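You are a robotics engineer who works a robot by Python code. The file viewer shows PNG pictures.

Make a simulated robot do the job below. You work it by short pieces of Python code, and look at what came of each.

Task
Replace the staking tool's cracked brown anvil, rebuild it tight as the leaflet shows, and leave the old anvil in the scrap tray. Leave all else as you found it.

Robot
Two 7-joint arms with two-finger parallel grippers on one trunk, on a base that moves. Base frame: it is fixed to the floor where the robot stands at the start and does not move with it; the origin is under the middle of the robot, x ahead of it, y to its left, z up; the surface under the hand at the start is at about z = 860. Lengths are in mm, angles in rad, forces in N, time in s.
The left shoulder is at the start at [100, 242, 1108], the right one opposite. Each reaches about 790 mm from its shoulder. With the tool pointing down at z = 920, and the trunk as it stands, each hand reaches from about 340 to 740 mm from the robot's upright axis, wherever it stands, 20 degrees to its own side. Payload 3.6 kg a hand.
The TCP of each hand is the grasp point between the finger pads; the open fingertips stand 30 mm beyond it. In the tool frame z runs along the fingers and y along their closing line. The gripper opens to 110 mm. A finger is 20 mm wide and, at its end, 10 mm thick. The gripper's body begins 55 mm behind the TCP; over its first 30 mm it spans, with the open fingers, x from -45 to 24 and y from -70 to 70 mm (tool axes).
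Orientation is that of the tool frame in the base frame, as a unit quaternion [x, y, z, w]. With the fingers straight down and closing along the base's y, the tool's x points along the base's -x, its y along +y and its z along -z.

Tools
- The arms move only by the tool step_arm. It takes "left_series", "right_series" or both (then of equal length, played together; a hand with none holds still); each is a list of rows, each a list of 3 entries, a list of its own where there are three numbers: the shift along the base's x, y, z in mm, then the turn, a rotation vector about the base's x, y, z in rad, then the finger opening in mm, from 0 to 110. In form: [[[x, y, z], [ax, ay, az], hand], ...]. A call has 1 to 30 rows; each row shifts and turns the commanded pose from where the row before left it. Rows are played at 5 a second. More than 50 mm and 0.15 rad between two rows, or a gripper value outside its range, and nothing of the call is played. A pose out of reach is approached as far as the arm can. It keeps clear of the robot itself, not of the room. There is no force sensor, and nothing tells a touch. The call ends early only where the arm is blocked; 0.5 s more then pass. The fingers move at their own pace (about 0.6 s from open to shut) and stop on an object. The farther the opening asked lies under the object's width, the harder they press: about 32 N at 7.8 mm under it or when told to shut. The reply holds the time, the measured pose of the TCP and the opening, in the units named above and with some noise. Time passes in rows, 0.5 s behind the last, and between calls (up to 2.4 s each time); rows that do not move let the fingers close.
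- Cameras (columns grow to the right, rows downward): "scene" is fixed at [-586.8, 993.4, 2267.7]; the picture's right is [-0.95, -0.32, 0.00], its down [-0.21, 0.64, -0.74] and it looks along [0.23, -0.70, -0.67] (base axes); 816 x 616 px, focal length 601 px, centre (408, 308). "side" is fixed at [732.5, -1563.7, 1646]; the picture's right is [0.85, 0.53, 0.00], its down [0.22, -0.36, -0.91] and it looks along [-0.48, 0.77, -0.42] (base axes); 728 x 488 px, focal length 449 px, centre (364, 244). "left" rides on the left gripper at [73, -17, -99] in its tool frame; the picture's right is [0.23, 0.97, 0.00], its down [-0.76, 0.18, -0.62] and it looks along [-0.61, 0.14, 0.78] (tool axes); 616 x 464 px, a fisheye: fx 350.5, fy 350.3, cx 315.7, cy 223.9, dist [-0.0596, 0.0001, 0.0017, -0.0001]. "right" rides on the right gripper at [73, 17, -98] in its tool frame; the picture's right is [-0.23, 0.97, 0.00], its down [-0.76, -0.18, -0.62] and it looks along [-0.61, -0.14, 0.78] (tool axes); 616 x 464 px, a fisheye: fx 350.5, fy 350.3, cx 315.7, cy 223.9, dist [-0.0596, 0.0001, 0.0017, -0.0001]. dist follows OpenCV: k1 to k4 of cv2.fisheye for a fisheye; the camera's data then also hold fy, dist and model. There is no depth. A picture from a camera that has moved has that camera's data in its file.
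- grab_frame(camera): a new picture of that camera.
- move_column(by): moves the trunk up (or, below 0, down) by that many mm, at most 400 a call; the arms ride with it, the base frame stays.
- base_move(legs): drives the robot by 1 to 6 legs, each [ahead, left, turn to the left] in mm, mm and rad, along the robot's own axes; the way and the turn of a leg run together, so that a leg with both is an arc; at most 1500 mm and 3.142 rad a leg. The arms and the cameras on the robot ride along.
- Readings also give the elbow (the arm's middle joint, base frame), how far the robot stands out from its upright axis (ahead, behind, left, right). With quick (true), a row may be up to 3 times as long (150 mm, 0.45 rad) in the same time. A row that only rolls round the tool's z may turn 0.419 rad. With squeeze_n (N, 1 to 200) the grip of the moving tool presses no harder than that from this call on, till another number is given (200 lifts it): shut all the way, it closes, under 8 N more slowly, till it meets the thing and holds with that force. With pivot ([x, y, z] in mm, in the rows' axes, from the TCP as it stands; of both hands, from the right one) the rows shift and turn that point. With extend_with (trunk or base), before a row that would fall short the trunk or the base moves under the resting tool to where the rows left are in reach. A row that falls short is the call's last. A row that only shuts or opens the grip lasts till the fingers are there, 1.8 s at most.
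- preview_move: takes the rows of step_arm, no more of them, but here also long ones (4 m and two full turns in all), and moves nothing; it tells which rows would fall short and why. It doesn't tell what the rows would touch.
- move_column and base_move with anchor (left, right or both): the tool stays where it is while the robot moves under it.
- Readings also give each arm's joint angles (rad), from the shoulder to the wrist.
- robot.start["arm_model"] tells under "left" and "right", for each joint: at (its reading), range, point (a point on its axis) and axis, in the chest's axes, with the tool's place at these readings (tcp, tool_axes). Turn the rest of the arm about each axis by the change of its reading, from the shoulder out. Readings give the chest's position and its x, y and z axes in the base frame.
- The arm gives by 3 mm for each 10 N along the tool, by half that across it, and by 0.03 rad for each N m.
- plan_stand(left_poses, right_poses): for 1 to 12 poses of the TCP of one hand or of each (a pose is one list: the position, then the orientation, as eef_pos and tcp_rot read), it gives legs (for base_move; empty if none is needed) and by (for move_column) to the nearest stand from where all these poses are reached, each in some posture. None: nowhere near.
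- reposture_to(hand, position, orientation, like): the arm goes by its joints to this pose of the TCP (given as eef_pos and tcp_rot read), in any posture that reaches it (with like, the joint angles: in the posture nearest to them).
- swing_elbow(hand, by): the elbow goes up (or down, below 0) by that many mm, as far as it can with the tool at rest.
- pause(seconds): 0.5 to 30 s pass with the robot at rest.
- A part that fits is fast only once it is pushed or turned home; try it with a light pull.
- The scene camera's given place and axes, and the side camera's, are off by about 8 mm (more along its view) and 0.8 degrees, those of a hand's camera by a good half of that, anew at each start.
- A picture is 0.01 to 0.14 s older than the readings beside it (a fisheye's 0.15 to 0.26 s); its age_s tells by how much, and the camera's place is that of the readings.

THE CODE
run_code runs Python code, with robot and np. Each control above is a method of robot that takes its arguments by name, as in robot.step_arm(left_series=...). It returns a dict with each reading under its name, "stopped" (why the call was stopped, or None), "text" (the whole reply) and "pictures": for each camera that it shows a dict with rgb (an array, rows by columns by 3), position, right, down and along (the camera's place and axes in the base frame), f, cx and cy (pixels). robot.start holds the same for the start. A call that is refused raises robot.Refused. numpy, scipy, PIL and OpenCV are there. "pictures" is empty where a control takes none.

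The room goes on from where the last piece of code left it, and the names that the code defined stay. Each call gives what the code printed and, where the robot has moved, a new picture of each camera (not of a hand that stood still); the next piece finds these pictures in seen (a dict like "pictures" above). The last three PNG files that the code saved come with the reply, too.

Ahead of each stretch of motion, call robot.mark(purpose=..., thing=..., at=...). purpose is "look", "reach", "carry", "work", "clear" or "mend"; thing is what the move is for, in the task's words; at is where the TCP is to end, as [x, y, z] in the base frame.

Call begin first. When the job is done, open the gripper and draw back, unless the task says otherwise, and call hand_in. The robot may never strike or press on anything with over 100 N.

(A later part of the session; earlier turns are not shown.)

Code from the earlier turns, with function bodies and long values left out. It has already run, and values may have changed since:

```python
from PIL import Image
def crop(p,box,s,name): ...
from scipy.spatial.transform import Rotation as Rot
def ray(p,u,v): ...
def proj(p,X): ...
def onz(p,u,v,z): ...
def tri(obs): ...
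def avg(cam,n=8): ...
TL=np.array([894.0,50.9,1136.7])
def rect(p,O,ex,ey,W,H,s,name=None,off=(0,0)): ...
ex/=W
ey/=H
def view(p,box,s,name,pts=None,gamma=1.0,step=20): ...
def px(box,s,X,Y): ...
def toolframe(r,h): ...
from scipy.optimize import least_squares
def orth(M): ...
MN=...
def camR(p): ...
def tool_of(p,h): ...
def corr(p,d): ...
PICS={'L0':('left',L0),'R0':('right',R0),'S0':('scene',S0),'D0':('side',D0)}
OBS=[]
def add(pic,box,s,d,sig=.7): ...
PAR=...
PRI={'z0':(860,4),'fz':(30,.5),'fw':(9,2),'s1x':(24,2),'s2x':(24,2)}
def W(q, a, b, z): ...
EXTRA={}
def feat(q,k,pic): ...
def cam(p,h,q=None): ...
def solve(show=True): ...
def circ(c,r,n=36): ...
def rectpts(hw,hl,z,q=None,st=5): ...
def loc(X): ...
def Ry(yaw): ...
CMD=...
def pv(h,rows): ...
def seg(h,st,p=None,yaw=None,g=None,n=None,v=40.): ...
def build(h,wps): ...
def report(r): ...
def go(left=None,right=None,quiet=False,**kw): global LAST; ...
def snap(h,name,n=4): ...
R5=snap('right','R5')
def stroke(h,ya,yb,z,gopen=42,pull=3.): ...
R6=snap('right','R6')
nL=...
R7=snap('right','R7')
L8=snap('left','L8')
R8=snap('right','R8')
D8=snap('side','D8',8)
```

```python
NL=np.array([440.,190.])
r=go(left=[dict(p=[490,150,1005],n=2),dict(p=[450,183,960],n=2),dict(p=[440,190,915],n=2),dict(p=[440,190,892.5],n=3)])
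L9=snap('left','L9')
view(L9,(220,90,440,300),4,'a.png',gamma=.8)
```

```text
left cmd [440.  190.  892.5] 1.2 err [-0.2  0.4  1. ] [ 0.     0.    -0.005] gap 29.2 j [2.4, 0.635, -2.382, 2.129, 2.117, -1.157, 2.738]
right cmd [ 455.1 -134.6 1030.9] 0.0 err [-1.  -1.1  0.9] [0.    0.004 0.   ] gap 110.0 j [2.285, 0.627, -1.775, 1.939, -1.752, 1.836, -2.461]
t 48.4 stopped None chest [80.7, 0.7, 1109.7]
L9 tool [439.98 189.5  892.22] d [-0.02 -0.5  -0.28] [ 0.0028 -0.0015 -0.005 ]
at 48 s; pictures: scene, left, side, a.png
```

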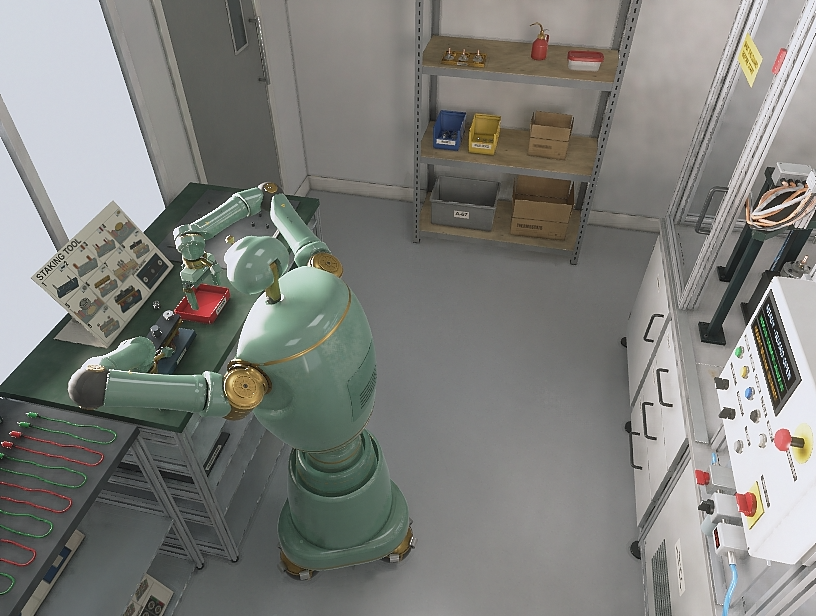

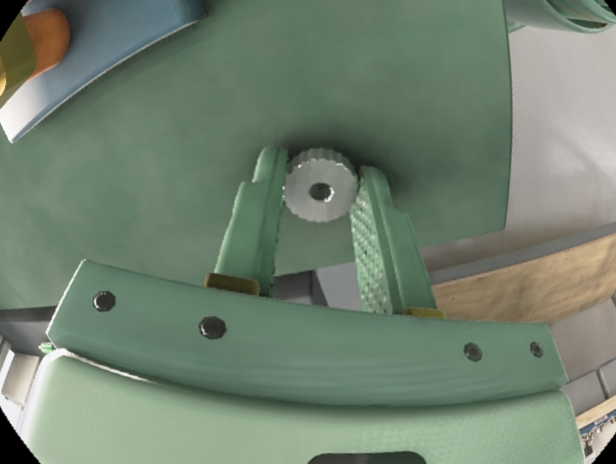

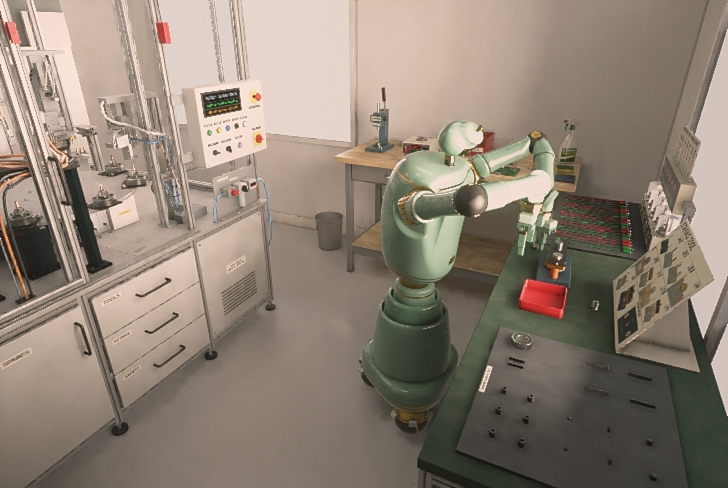

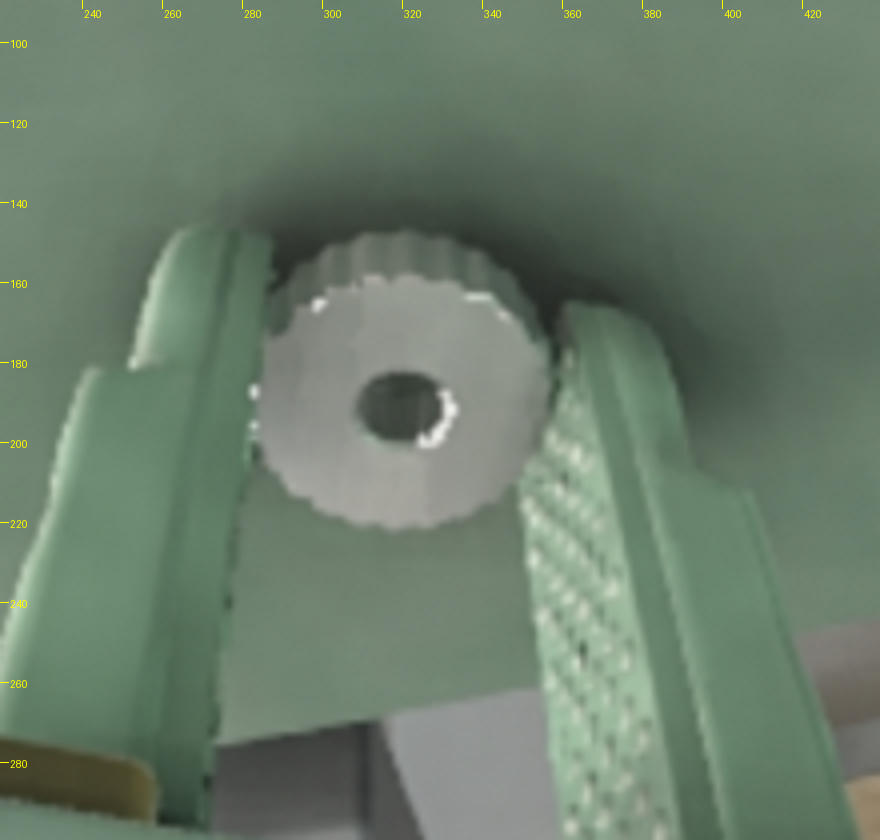

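```python
robot.mark(purpose='clear',thing='left thumb nut',at=[480,185,1030])
r=go(left=[dict(g=46),dict(p=[440,190,925],n=2),dict(p=[480,185,1030],yaw=0.147,g=46)])
L10=snap('left','L10');S10=snap('scene','S10',8)
robot.mark(purpose='reach',thing='right thumb nut',at=[550,-57,984])
r=go(right=[dict(p=[500,-100,1030],yaw=-2.4,g=70),dict(p=[550.3,-56.9,1018],yaw=-4.8,g=48)])
print(r['text'])
R10=snap('right','R10')
C=cam(R10,'right');pts=np.vstack([circ(W(PAR,0,s*PAR['d'],z),15) for s in(-1,) for z in(966.3,957)]+[circ(W(PAR,0,0,z),11) for z in(981.6,950)]+[rectpts(28,94,950),rectpts(PAR['bw'],PAR['bl'],PAR['z0']+PAR['bh'])])
view(R10,(170,0,470,230),5,'a.png',proj(C,pts),gamma=.8)
rect(S10,TL-10*ex-10*ey,ex,ey,446,320,3,'b.png');
view(L10,(0,0,400,300),3.5,'c.png',gamma=.8)
```

```text
left cmd [ 480.  185. 1030.] 0.147 err [-0.8  2.2  0.3] [-0.002  0.006 -0.007] gap 45.8 j [2.466, 0.689, -2.053, 1.892, 2.557, -1.682, 1.688]
right cmd [ 455.1 -134.6 1030.9] 0.0 err [-0.9 -1.2  0.8] [0.    0.004 0.   ] gap 110.0 j [2.285, 0.627, -1.775, 1.939, -1.752, 1.836, -2.461]
t 51.2 stopped None chest [80.9, 0.6, 1109.6]
L10 tool [ 478.27  186.74 1029.13] d [-1.73  1.74 -0.87] [-0.0041  0.0023 -0.0068]
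left cmd [ 480.  185. 1030.] 0.147 err [-0.7  2.2  0.4] [-0.004  0.004 -0.003] gap 45.8 j [2.468, 0.689, -2.054, 1.892, 2.557, -1.682, 1.693]
right cmd [ 550.3  -56.9 1018. ] -4.8 err [-0.9 -0.7 -0.5] [0.004 0.004 0.001] gap 47.9 j [1.965, 0.288, -1.48, 1.4, -2.176, 2.149, 2.042]
t 59.2 stopped None chest [81.0, 0.7, 1109.6]
t: 59.2
left_eef_pos: [479.3, 187.2, 1030.4]
left_tcp_rot: [-0.072, 0.997, -0.002, -0.002]
left_finger_gap: 45.8
left_joint angles: [2.468, 0.689, -2.054, 1.892, 2.557, -1.682, 1.693]
left_elbow: [310.3, 423.1, 1250.7]
right_eef_pos: [549.4, -57.6, 1017.5]
right_tcp_rot: [-0.676, 0.737, 0.003, 0.0]
right_finger_gap: 47.9
right_joint angles: [1.965, 0.288, -1.48, 1.4, -2.176, 2.149, 2.042]
right_elbow: [403.0, -302.2, 1156.2]
right joints allow a turn about the tool's z of: [1.222, -5.061]
trunk travel left (down, up): [-225.0, 538.0]
robot x, y, heading: [1.4, 5.8, -0.001]
stands out: [609.0, 272.0, 493.0, 368.0]
chest position: [81.0, 0.7, 1109.6]
chest axes: [[0.9741, 0.0, -0.2261], [0.0, 1.0, 0.0], [0.2261, 0.0, 0.9741]]
R10 tool [ 550.88  -58.55 1019.49] d [ 0.58 -1.65  1.49] [0.0031 0.0056 0.0018]
at 59 s; pictures: scene, right, left, side, a.png, b.png, c.png
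```

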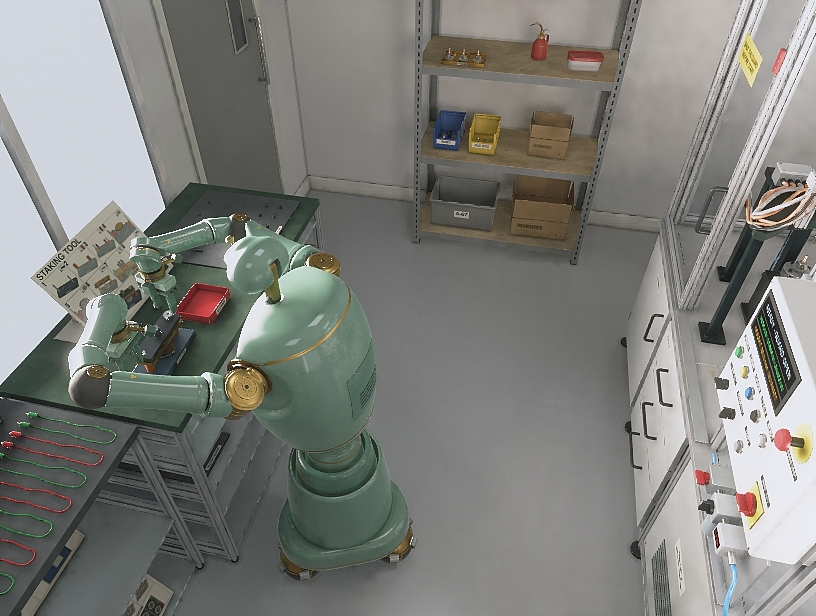

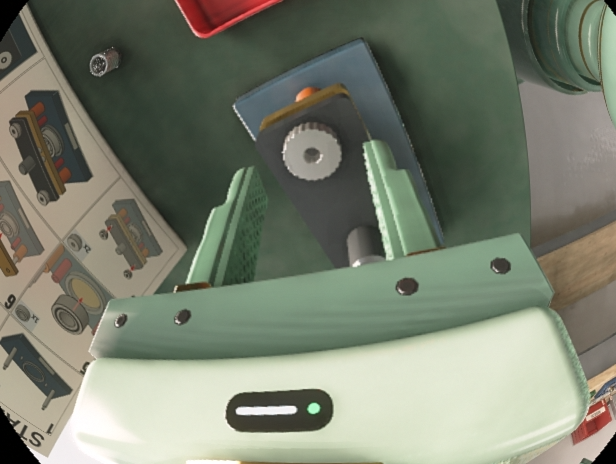

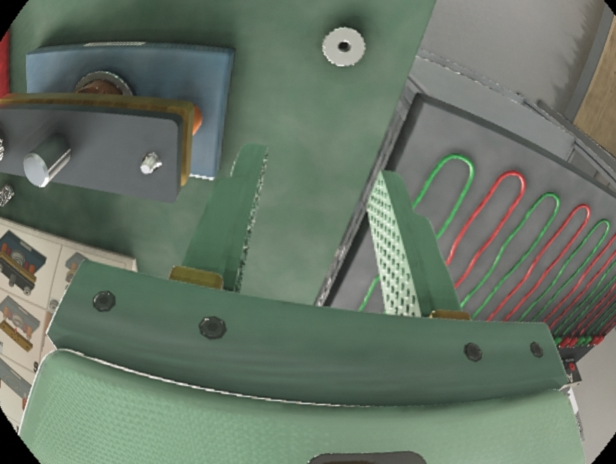

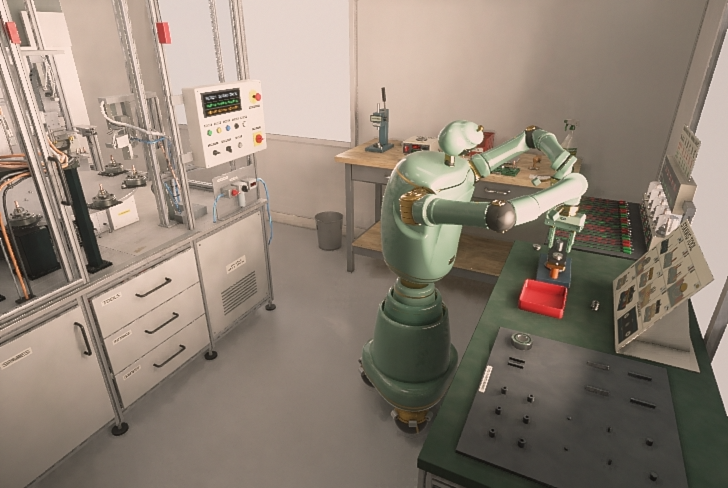

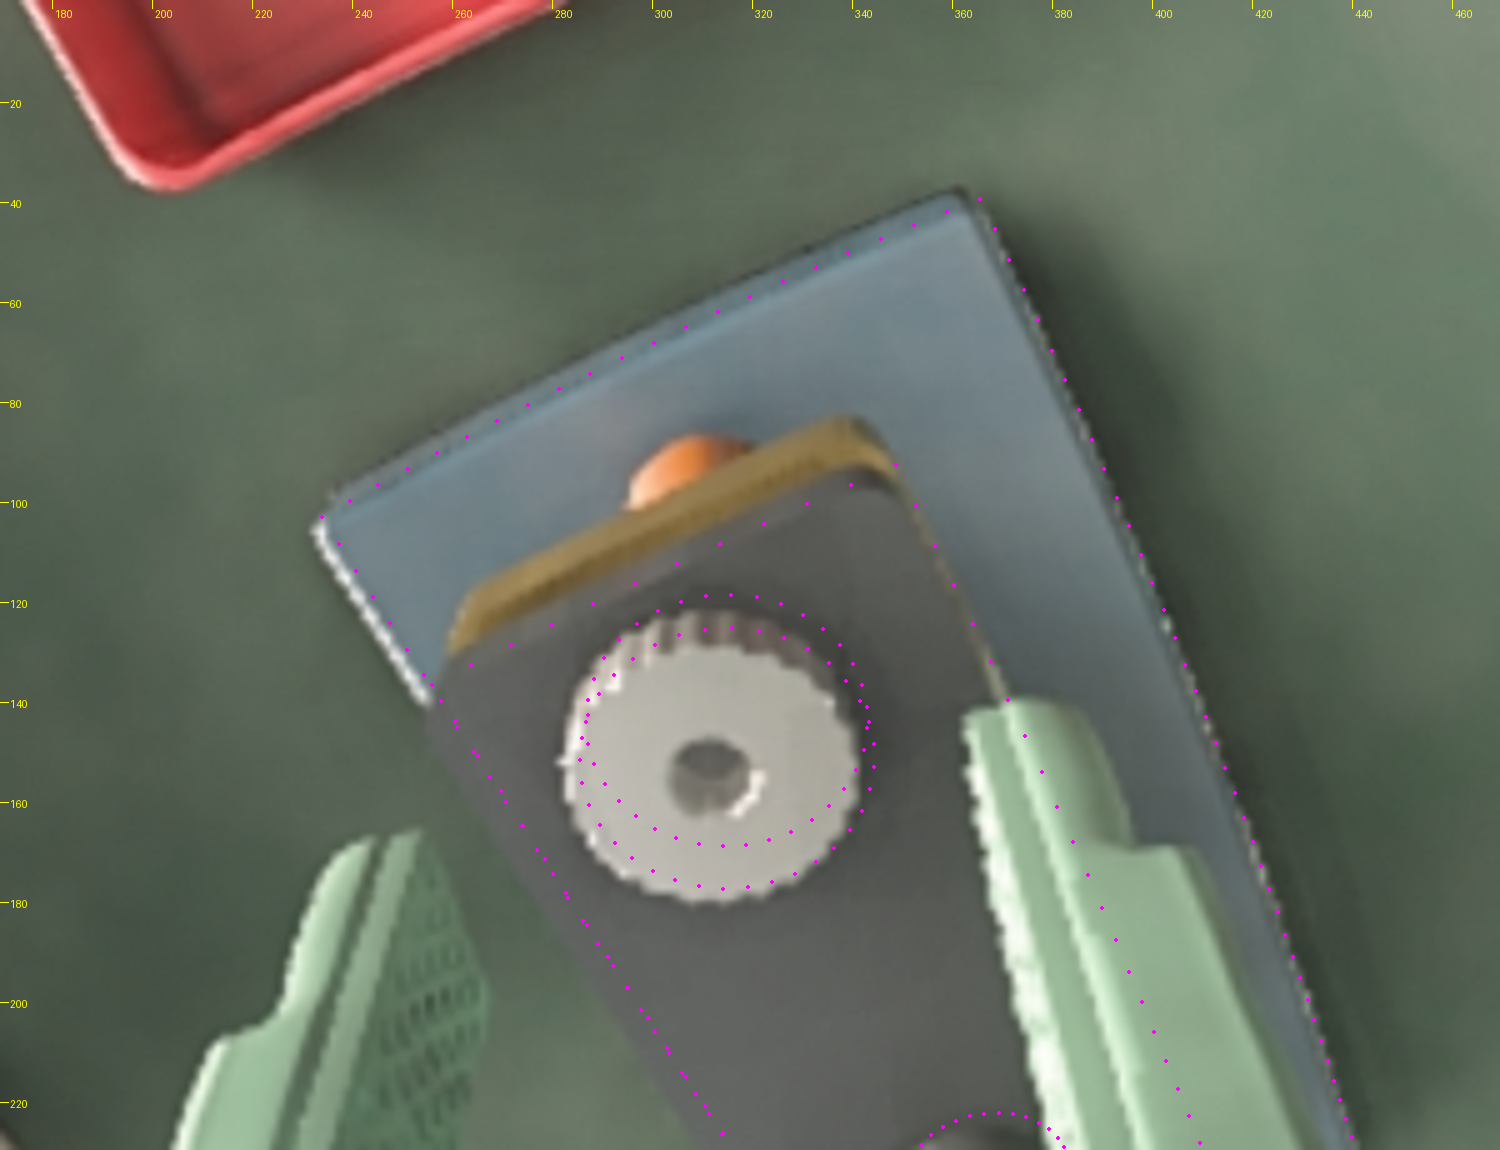

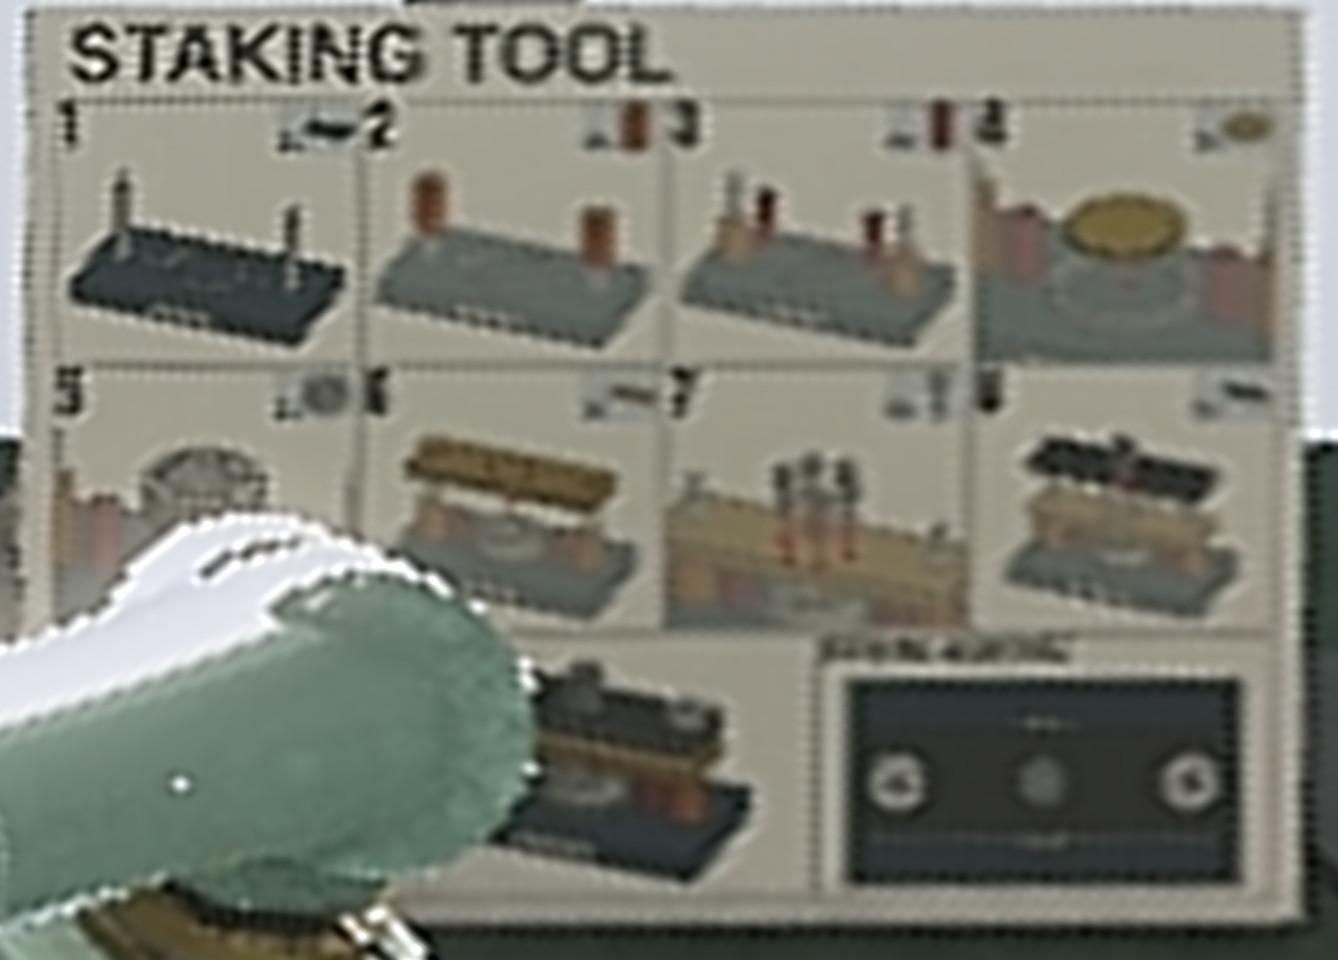

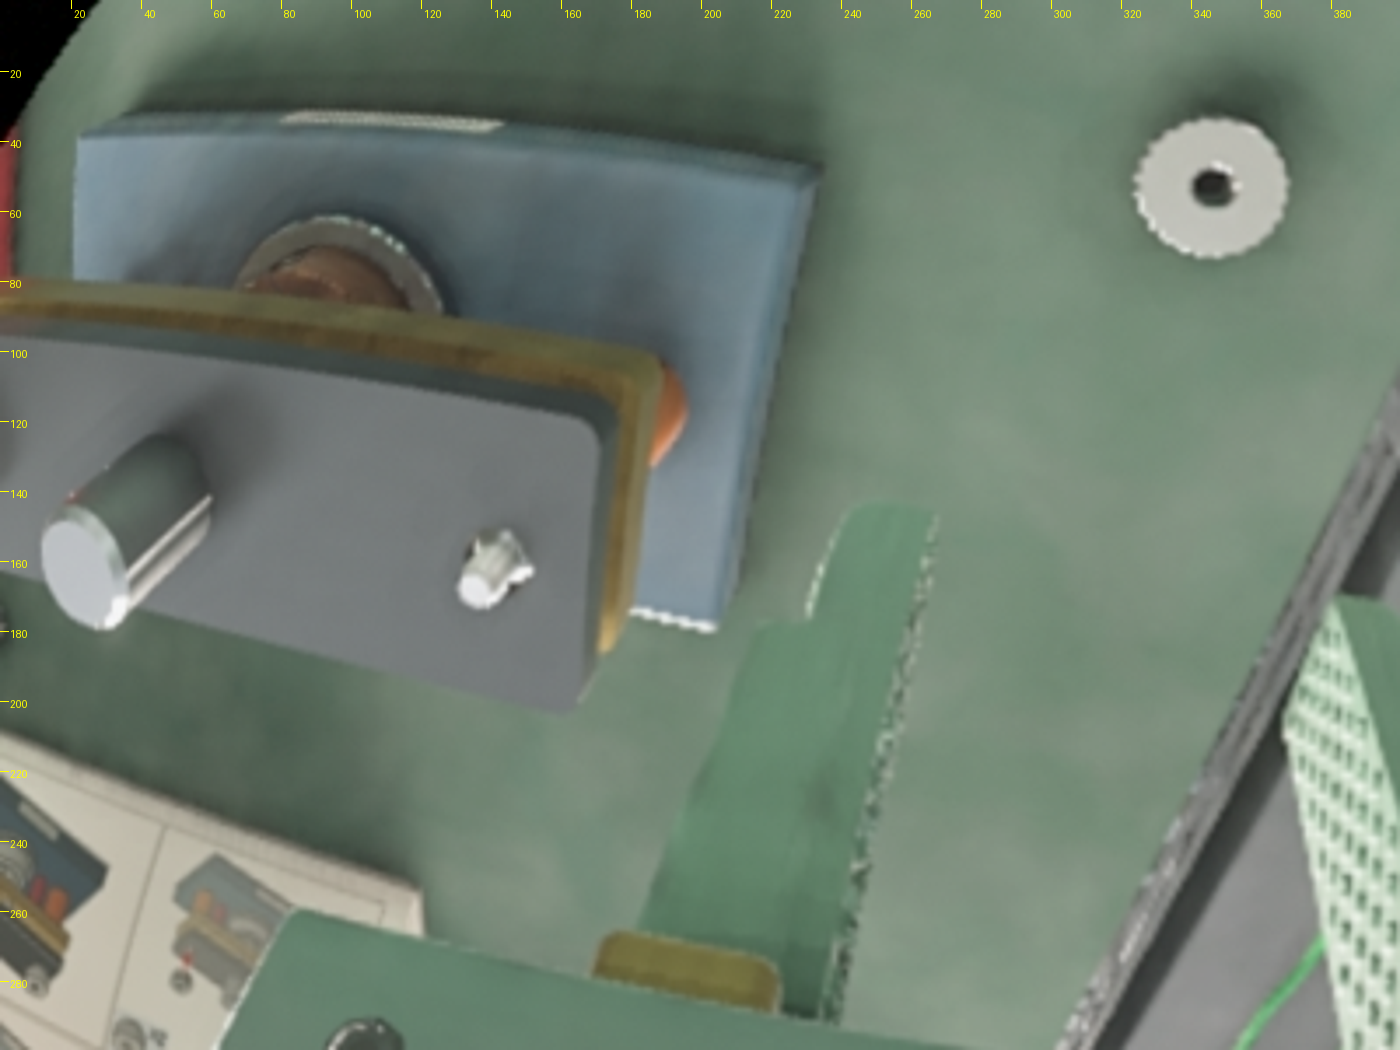

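```python
rect(cam(R10,'right'),TL+[-5,18,-8]-20*ex-10*ey,ex,ey,300,330,4,'b.png');
add('R10',(170,0),5,{'nutR':(711,776,.5),'bFRt':(970,213),'bFRb':(965,184),'bBRt':(311,526),'fn-':(425,829),'ff-':(493,1005),'fn+':(961,717)})
add('L10',(0,0),3.5,{'knob':(75,571),'bFRt':(77,139),'bFLt':(801,187),'bFLb':(824,163),'bBLt':(718,631),'fn-':(937,513),'fn+':(1336,596),'ff+':(1282,725)})
def basepose(n):
    h,p=PICS[n]
    t,R=tool_of(p,h)
    if 'eef' in p:
        t2,R2=p['eef'];t=(t+t2)/2;R=Rot.from_rotvec(Rot.from_matrix(R2@R.T).as_rotvec()/2).as_matrix()@R
    return t,R
def tpose(n,q=None):
    q=q or PAR;p=PICS[n][1]
    if 'bp' not in p:p['bp']=basepose(n)
    t,R=p['bp'];d=np.array([q.get(n+'_'+str(i),0.) for i in range(6)])
    return t+d[:3],Rot.from_rotvec(d[3:]).as_matrix()@R
def camT(h,t,R,q=None):
    q=q or PAR;p=dict(PICS['L0' if h=='left' else 'R0'][1]);p['position']=t+R@MN[h][0];p['right'],p['down'],p['along']=(R@MN[h][1]).T
    return cam(p,h,q)
def camn(n,q=None):
    h,p=PICS[n]
    if h not in MN: return cam(p,h,q)
    c=camT(h,*tpose(n,q),q);c['rgb']=p['rgb'];return c
_feat=feat
def feat(q,k,pic):
    if k not in EXTRA and k[0] in 'sf' and k[-1] in '+-':
        h,p=PICS[pic];t,R=tpose(pic,q);sg=1 if k[-1]=='+' else -1
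        if k[0]=='s': v=[q[k[:2]+'x'],sg*q[k[:2]+'y'],q[k[:2]+'z']]
        else: v=[q['fw']*(1 if k[1]=='n' else -1),sg*p.get('gap',110.)/2,q['fz']]
        return t+R@np.array(v)
    return _feat(q,k,pic)
def solve(show=True):
    used=sorted({o[0] for o in OBS})
    for n in used:
        if PICS[n][0] in MN:
            for i in range(6):
                PAR.setdefault(f'{n}_{i}',0.);PRI[f'{n}_{i}']=(0,.8 if i<3 else .002)
    keys=list(PAR)
    def res(x):
        q=dict(zip(keys,x));C={n:camn(n,q) for n in used}
        r=[(proj(C[pic],feat(q,k,pic))-[u,v])/s for pic,k,u,v,s in OBS]
        return np.r_[np.ravel(r),[(q[k]-m)/s for k,(m,s) in PRI.items()]]
    o=least_squares(res,[PAR[k] for k in keys],loss='soft_l1',f_scale=1.5,x_scale='jac',max_nfev=25)
    PAR.update(zip(keys,map(float,o.x)));sd=np.sqrt(np.diag(np.linalg.pinv(o.jac.T@o.jac)))
    print('; '.join(f'{k} {PAR[k]:.{4 if abs(s)<.03 else 1}f}±{s:.{4 if abs(s)<.03 else 1}f}' for k,s in zip(keys,sd) if not(k[0] in 'LR' and k[-2]=='_') and k[:4] not in('scen','side')))
    r=o.fun[:2*len(OBS)].reshape(-1,2);print('rms',np.sqrt((r**2).mean()))
    for ob,e in zip(OBS,r):
        if np.abs(e).max()>1.8: print(ob[:2],(e*ob[4]).round(1))
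    for n in used:
        h,p=PICS[n]
        if h in MN and show:
            t=tpose(n)[0];print(n,t.round(1),'vs cam',(t-tool_of(p,h)[0]).round(1),'vs eef',(t-p['eef'][0]).round(1),'vs cmd',(t-p['cmd'][0]).round(1) if 'cmd' in p else '')
solve()
print(feat(PAR,'nutL','L0'),feat(PAR,'nutR','L0'))
t,R=tpose('R10');print(R.T@(feat(PAR,'nutR','L0')-t),feat(PAR,'nutR','L0')-t)
```

```text
cx 539.4±0.5; cy 20.7±0.5; yaw 0.1461±0.0025; z0 858.4±1.3; bh 20.6±0.9; bl 104.4±0.3; bw 53.8±0.3; d 77.9±0.3; zn 966.2±0.9; zk 981.0±1.0; fw 9.7±0.1; fz 30.0±0.5; s1x 23.0±0.6; s1y 45.1±0.5; s1z -62.4±0.7; s2x 23.1±0.6; s2y 24.7±0.3; s2z -62.4±0.7; left0 -1.8±0.4; left1 -3.0±0.5; left2 3.5±0.5; left3 -0.0031±0.0028; left4 0.0024±0.0025; left5 0.0021±0.0016; right0 0.6±0.4; right1 2.3±0.5; right2 -9.3±0.6; right3 0.0056±0.0030; right4 0.0021±0.0025; right5 0.0029±0.0017
rms 0.8784619383316511
('L0', 'ff+') [0.5 1.4]
('R0', 'bFRt') [-0.6 -1.3]
('L1', 'fn-') [1.3 1. ]
('R10', 'bFRt') [ 0.9 -1.4]
('R10', 'bFRb') [-1.9  0.9]
('L10', 'knob') [2.2 0.3]
('L10', 'bFLt') [-0.6 -1.9]
('L10', 'bBLt') [ 1.5 -1. ]
('L10', 'fn-') [ 1.4 -0.1]
('L10', 'fn+') [-1.6 -0.9]
L0 [ 465.9  252.3 1071.3] vs cam [-0.3 -0.3  0.4] vs eef [ 0.2 -0.2  0.4] vs cmd 
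L1 [ 527.7   97.7 1019.1] vs cam [1.  1.2 1.2] vs eef [ 0.4 -0.8  0.8] vs cmd 
L10 [ 478.8  187.2 1022.5] vs cam [ 0.5  0.4 -6.6] vs eef [-0.4 -0.  -7.8] vs cmd [-1.2  2.2 -7.5]
R0 [ 455.3 -134.6 1031.2] vs cam [ 0.2 -0.   0.4] vs eef [-0.8  0.6  0.2] vs cmd 
R10 [ 549.8  -58.5 1018.4] vs cam [-1.1  0.  -1.1] vs eef [ 0.4 -0.9  0.9] vs cmd [-0.5 -1.6  0.4]
[528.01113835  97.79740743 966.19843926] [550.70464561 -56.40961916 966.19843926]
[-2.01684842 -0.99443315 52.1794766 ] [  0.93943698   2.10643503 -52.17695605]
at 59 s; pictures: b.png
```

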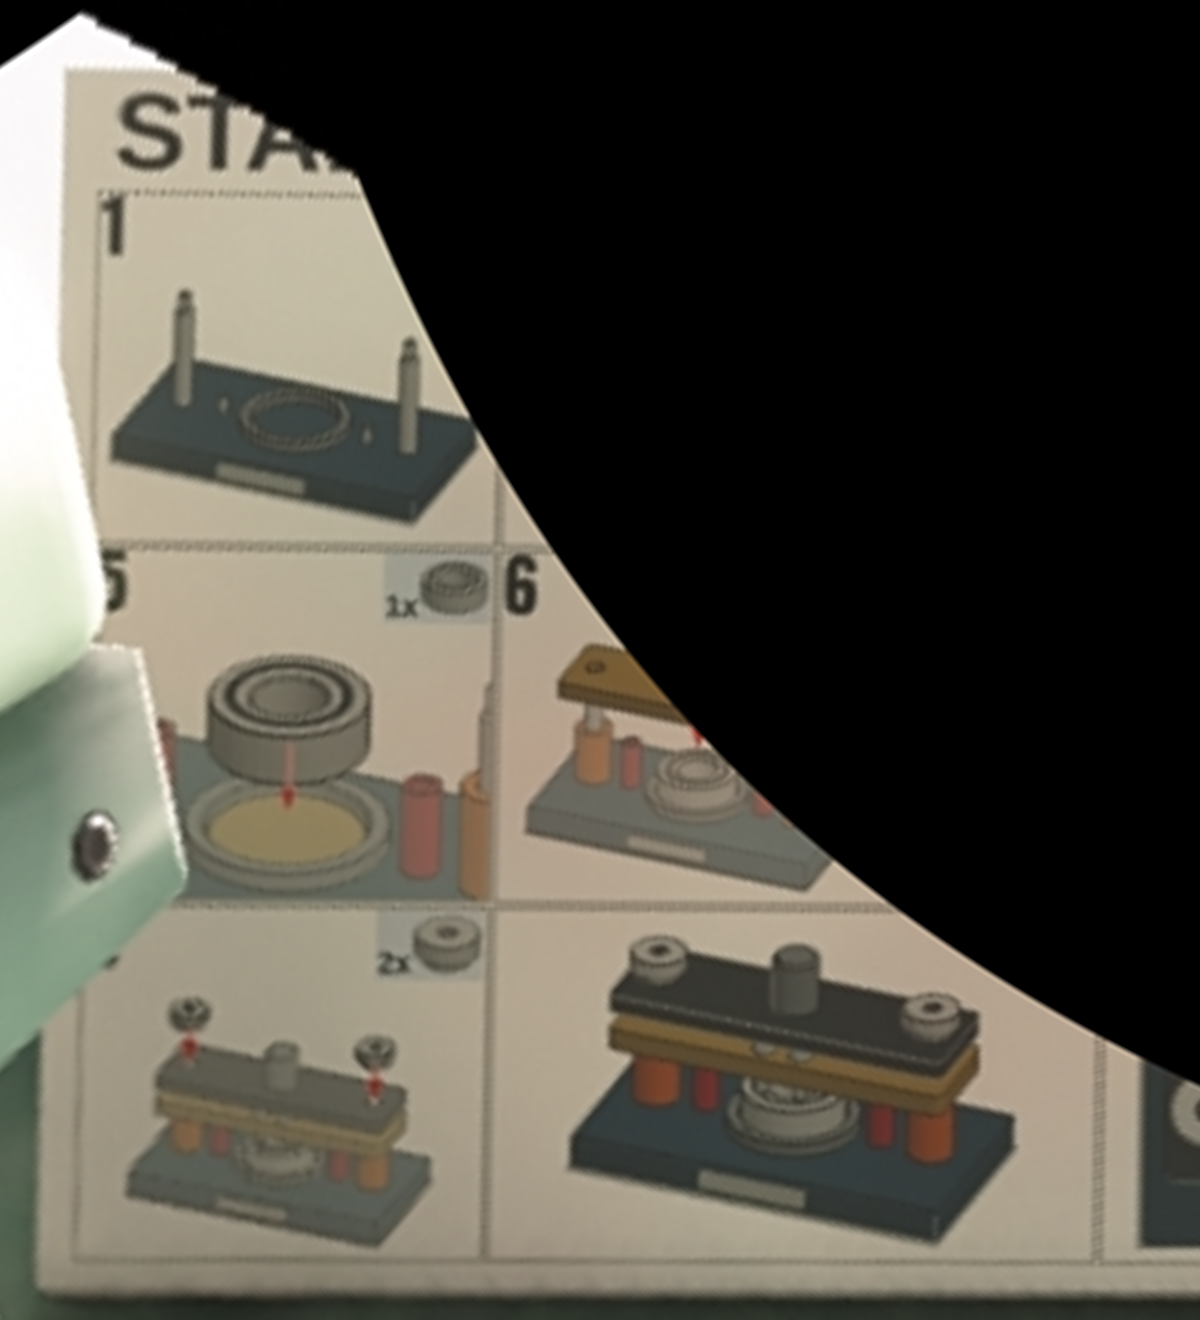

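```python
oldL=L10;oldR=R10
L10=snap('left','L10');R10=snap('right','R10')
print(L10['age_s'],R10['age_s'],np.abs(oldL['rgb'].astype(int)-L10['rgb']).mean(),np.abs(oldR['rgb'].astype(int)-R10['rgb']).mean())
view(L10,(0,0,400,300),3.5,'c.png',gamma=.8);view(R10,(170,0,470,230),5,'a.png',gamma=.8)
```

```text
L10 tool [ 478.68  184.27 1029.81] d [-1.32 -0.73 -0.19] [-0.0029  0.003  -0.0021]
R10 tool [ 550.88  -58.55 1019.49] d [ 0.58 -1.65  1.49] [0.0031 0.0056 0.0018]
0.229 0.213 9.539530153754292 1.2258312807881773
at 59 s; pictures: c.png, a.png
```

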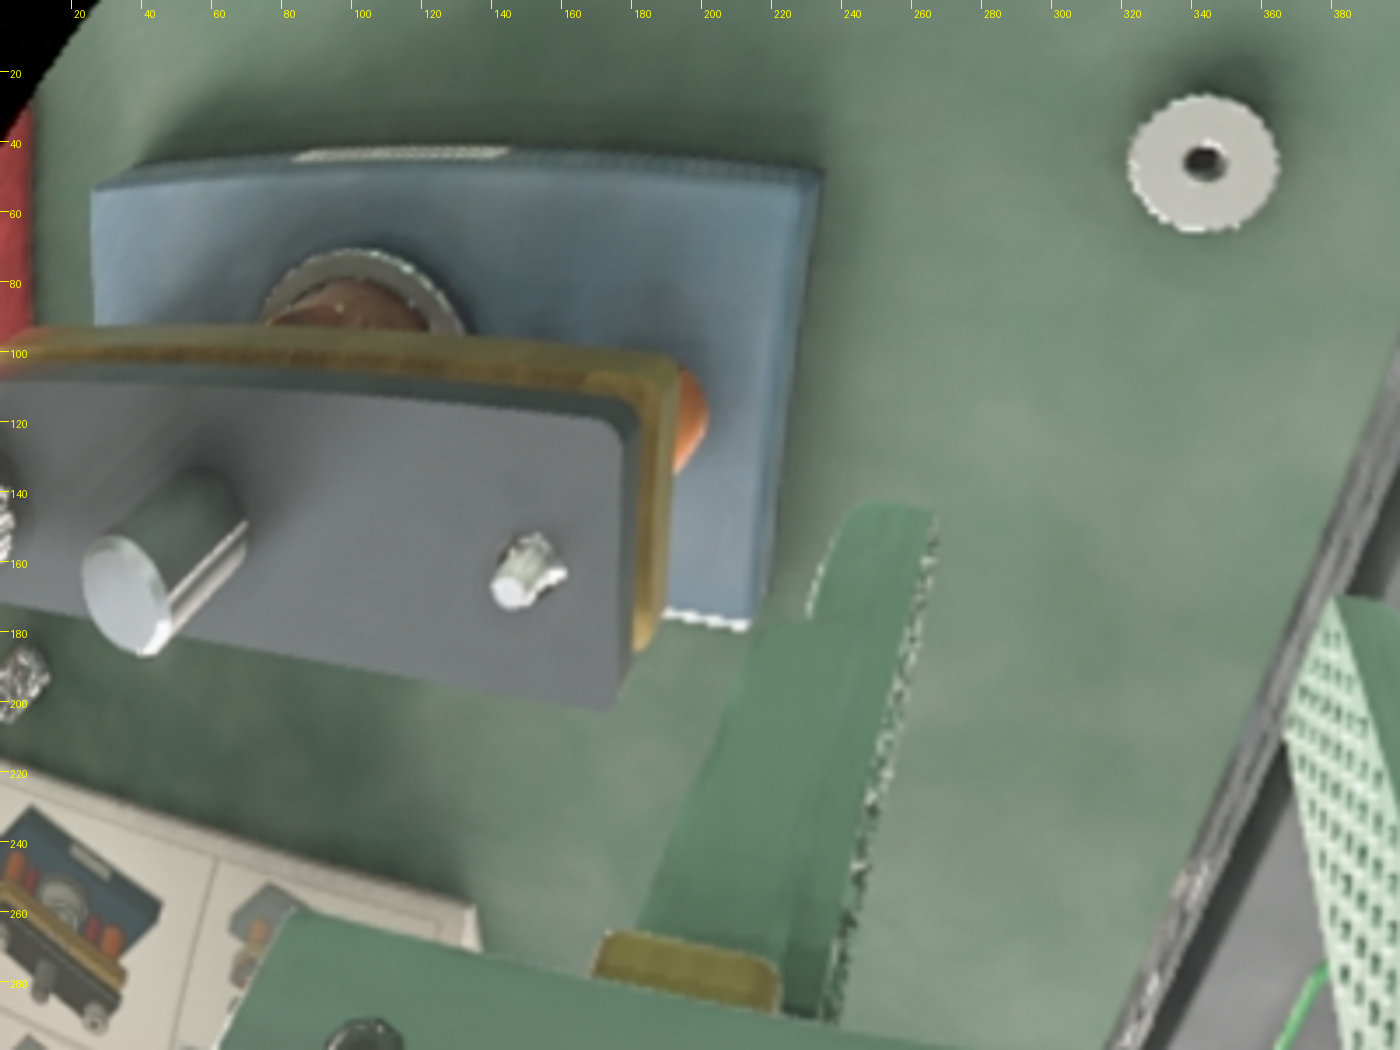

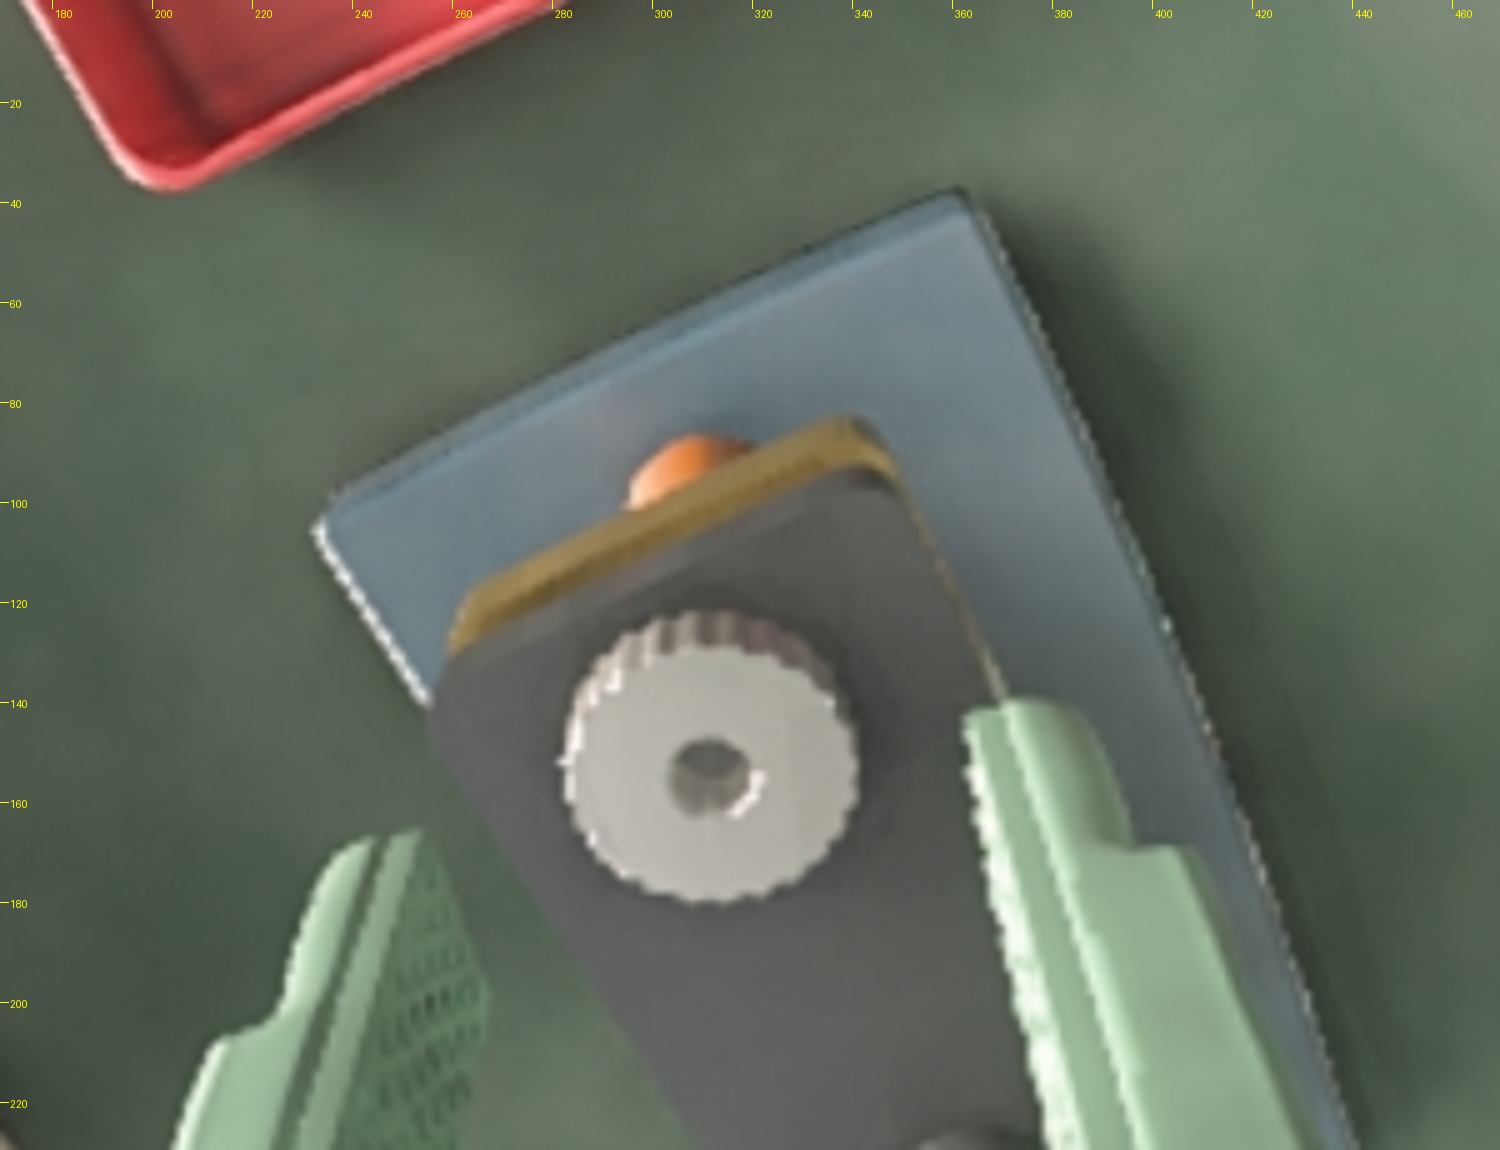

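```python
OBS[:]=[o for o in OBS if o[0]!='L10']
for i in range(6):PAR[f'L10_{i}']=0.
add('L10',(0,0),3.5,{'knob':(119,598),'bFRt':(91,190),'bFLt':(803,187),'bFLb':(825,170),'bBLt':(751,629),'fn-':(937,513),'fn+':(1336,596),'ff+':(1282,725),'stL':(509,594)})
PAR['zs']=961.
EXTRA['stL']=lambda q,pic:W(q,0,q['d'],q['zs']);EXTRA['stR']=lambda q,pic:W(q,0,-q['d'],q['zs'])
add('L1',(220,0),5,{'stL':(494,742)})
add('R8',(516,120),7,{'stL':(655,435),'knob':(266,736)})
solve()
print(feat(PAR,'nutL','L0'),feat(PAR,'nutR','L0'))
t,R=tpose('R10');print(R.T@(feat(PAR,'nutR','L0')-t),feat(PAR,'nutR','L0')-t)
print('nut on bench',onz(camn('L10'),*px((0,0),3.5,1204,163),PAR['z0']+16))
```

```text
cx 539.4±0.5; cy 20.6±0.4; yaw 0.1501±0.0022; z0 858.4±1.3; bh 20.4±0.9; bl 104.3±0.3; bw 53.8±0.3; d 77.9±0.3; zn 965.9±0.9; zk 980.9±0.9; fw 9.7±0.1; fz 30.0±0.5; s1x 23.4±0.6; s1y 45.0±0.5; s1z -62.4±0.7; s2x 23.6±0.6; s2y 24.6±0.3; s2z -62.6±0.7; left0 -1.5±0.3; left1 -3.3±0.5; left2 3.3±0.5; left3 -0.0055±0.0027; left4 0.0000±0.0023; left5 0.0033±0.0015; right0 0.3±0.4; right1 2.0±0.5; right2 -9.5±0.6; right3 0.0032±0.0028; right4 0.0039±0.0024; right5 0.0027±0.0016; zs 961.6±1.0
rms 0.7295038044512167
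('L0', 'ff+') [0.5 1.3]
('R10', 'bFRt') [ 0.6 -1.5]
('R10', 'bFRb') [-2.2  0.7]
('L10', 'fn-') [ 1.3 -0. ]
('L10', 'fn+') [-1.7 -1. ]
L0 [ 465.8  252.2 1071.1] vs cam [-0.5 -0.3  0.1] vs eef [ 0.1 -0.3  0.2] vs cmd 
L1 [ 527.6   97.5 1018.7] vs cam [0.8 1.1 0.8] vs eef [ 0.3 -1.   0.4] vs cmd 
L10 [ 478.8  186.1 1028.9] vs cam [ 0.1  1.8 -1. ] vs eef [-0.5 -1.1 -1.5] vs cmd [-1.2  1.1 -1.1]
R0 [ 455.4 -134.8 1031. ] vs cam [ 0.3 -0.3  0.1] vs eef [-0.7  0.4 -0. ] vs cmd 
R10 [ 550.1  -58.7 1018.3] vs cam [-0.8 -0.2 -1.2] vs eef [ 0.7 -1.1  0.8] vs cmd [-0.2 -1.8  0.3]
R8 [ 454.9 -135.5 1031.9] vs cam [-0.4  0.7  0.8] vs eef [0.6 0.3 0.2] vs cmd [-0.2 -0.9  1. ]
[527.7391119   97.64107984 965.9374751 ] [551.04905103 -56.48709175 965.9374751 ]
[-2.15264229 -0.99893023 52.39258224] [  0.97070158   2.23658636 -52.38959652]
nut on bench [439.64057191 189.94569302 874.38466184]
at 59 s; pictures: none, as the robot has not moved
```

```python
HOLD=dict(n=1)
r=go(right=[dict(p=[551.1,-55.7,984],g=43,n=3),dict(g=0)])
R11=snap('right','R11');view(R11,(200,90,420,300),4,'a.png',gamma=.8)
if 27<r['right_finger_gap']<31:
    robot.mark(purpose='work',thing='right thumb nut',at=[551,-56,989])
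    r=go(right=[dict(yaw=-4.4,n=2),dict(yaw=0.3),HOLD])
    print(r['text'])
    R12=snap('right','R12');view(R12,(200,90,420,300),4,'b.png',gamma=.8)
    pv('right',[[[0,0,0],[0,0,-.4],42]]*15)
```

```text
left cmd [ 480.  185. 1030.] 0.147 err [-0.5  2.4  0.3] [-0.004  0.004 -0.003] gap 45.8 j [2.468, 0.689, -2.054, 1.892, 2.557, -1.684, 1.693]
right cmd [551.1 -55.7 984. ] -4.8 err [-0.6 -1.8  0.1] [ 0.004  0.001 -0.003] gap 28.3 j [1.894, 0.298, -1.485, 1.433, -2.204, 2.089, 2.094]
t 61.1 stopped None chest [81.2, 0.9, 1109.6]
R11 tool [551.91 -57.41 983.99] d [ 0.81 -1.71 -0.01] [ 0.0044  0.0011 -0.0022]
left cmd [ 480.  185. 1030.] 0.147 err [-0.7  2.7  0.3] [-0.004  0.004 -0.003] gap 45.8 j [2.464, 0.689, -2.054, 1.89, 2.555, -1.682, 1.691]
right cmd [551.1 -55.7 984. ] 0.3 err [-1.2 -0.6  2.2] [0.    0.    0.001] gap 28.3 j [2.154, 0.269, -1.871, 1.433, -1.724, 1.717, -2.883]
t 64.3 stopped None chest [81.4, 0.2, 1111.0]
t: 64.3
left_eef_pos: [479.3, 187.7, 1030.3]
left_tcp_rot: [-0.072, 0.997, -0.002, -0.002]
left_finger_gap: 45.8
left_joint angles: [2.464, 0.689, -2.054, 1.89, 2.555, -1.682, 1.691]
left_elbow: [310.3, 423.1, 1250.7]
right_eef_pos: [549.9, -56.3, 986.2]
right_tcp_rot: [-0.15, 0.989, 0.0, 0.0]
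right_finger_gap: 28.3
right_joint angles: [2.154, 0.269, -1.871, 1.433, -1.724, 1.717, -2.883]
right_elbow: [393.3, -296.2, 1205.1]
right joints allow a turn about the tool's z of: [6.283, 0.0]
trunk travel left (down, up): [-225.0, 538.0]
robot x, y, heading: [1.4, 5.8, -0.001]
stands out: [607.0, 272.0, 494.0, 369.0]
chest position: [81.4, 0.2, 1111.0]
chest axes: [[0.9743, -0.0001, -0.2253], [0.0, 1.0, -0.0005], [0.2253, 0.0004, 0.9743]]
R12 tool [550.38 -57.07 985.9 ] d [-0.72 -1.37  1.9 ] [-0.0006 -0.      0.002 ]
every row is in reach
at 64 s; pictures: scene, right, side, a.png, b.png
```

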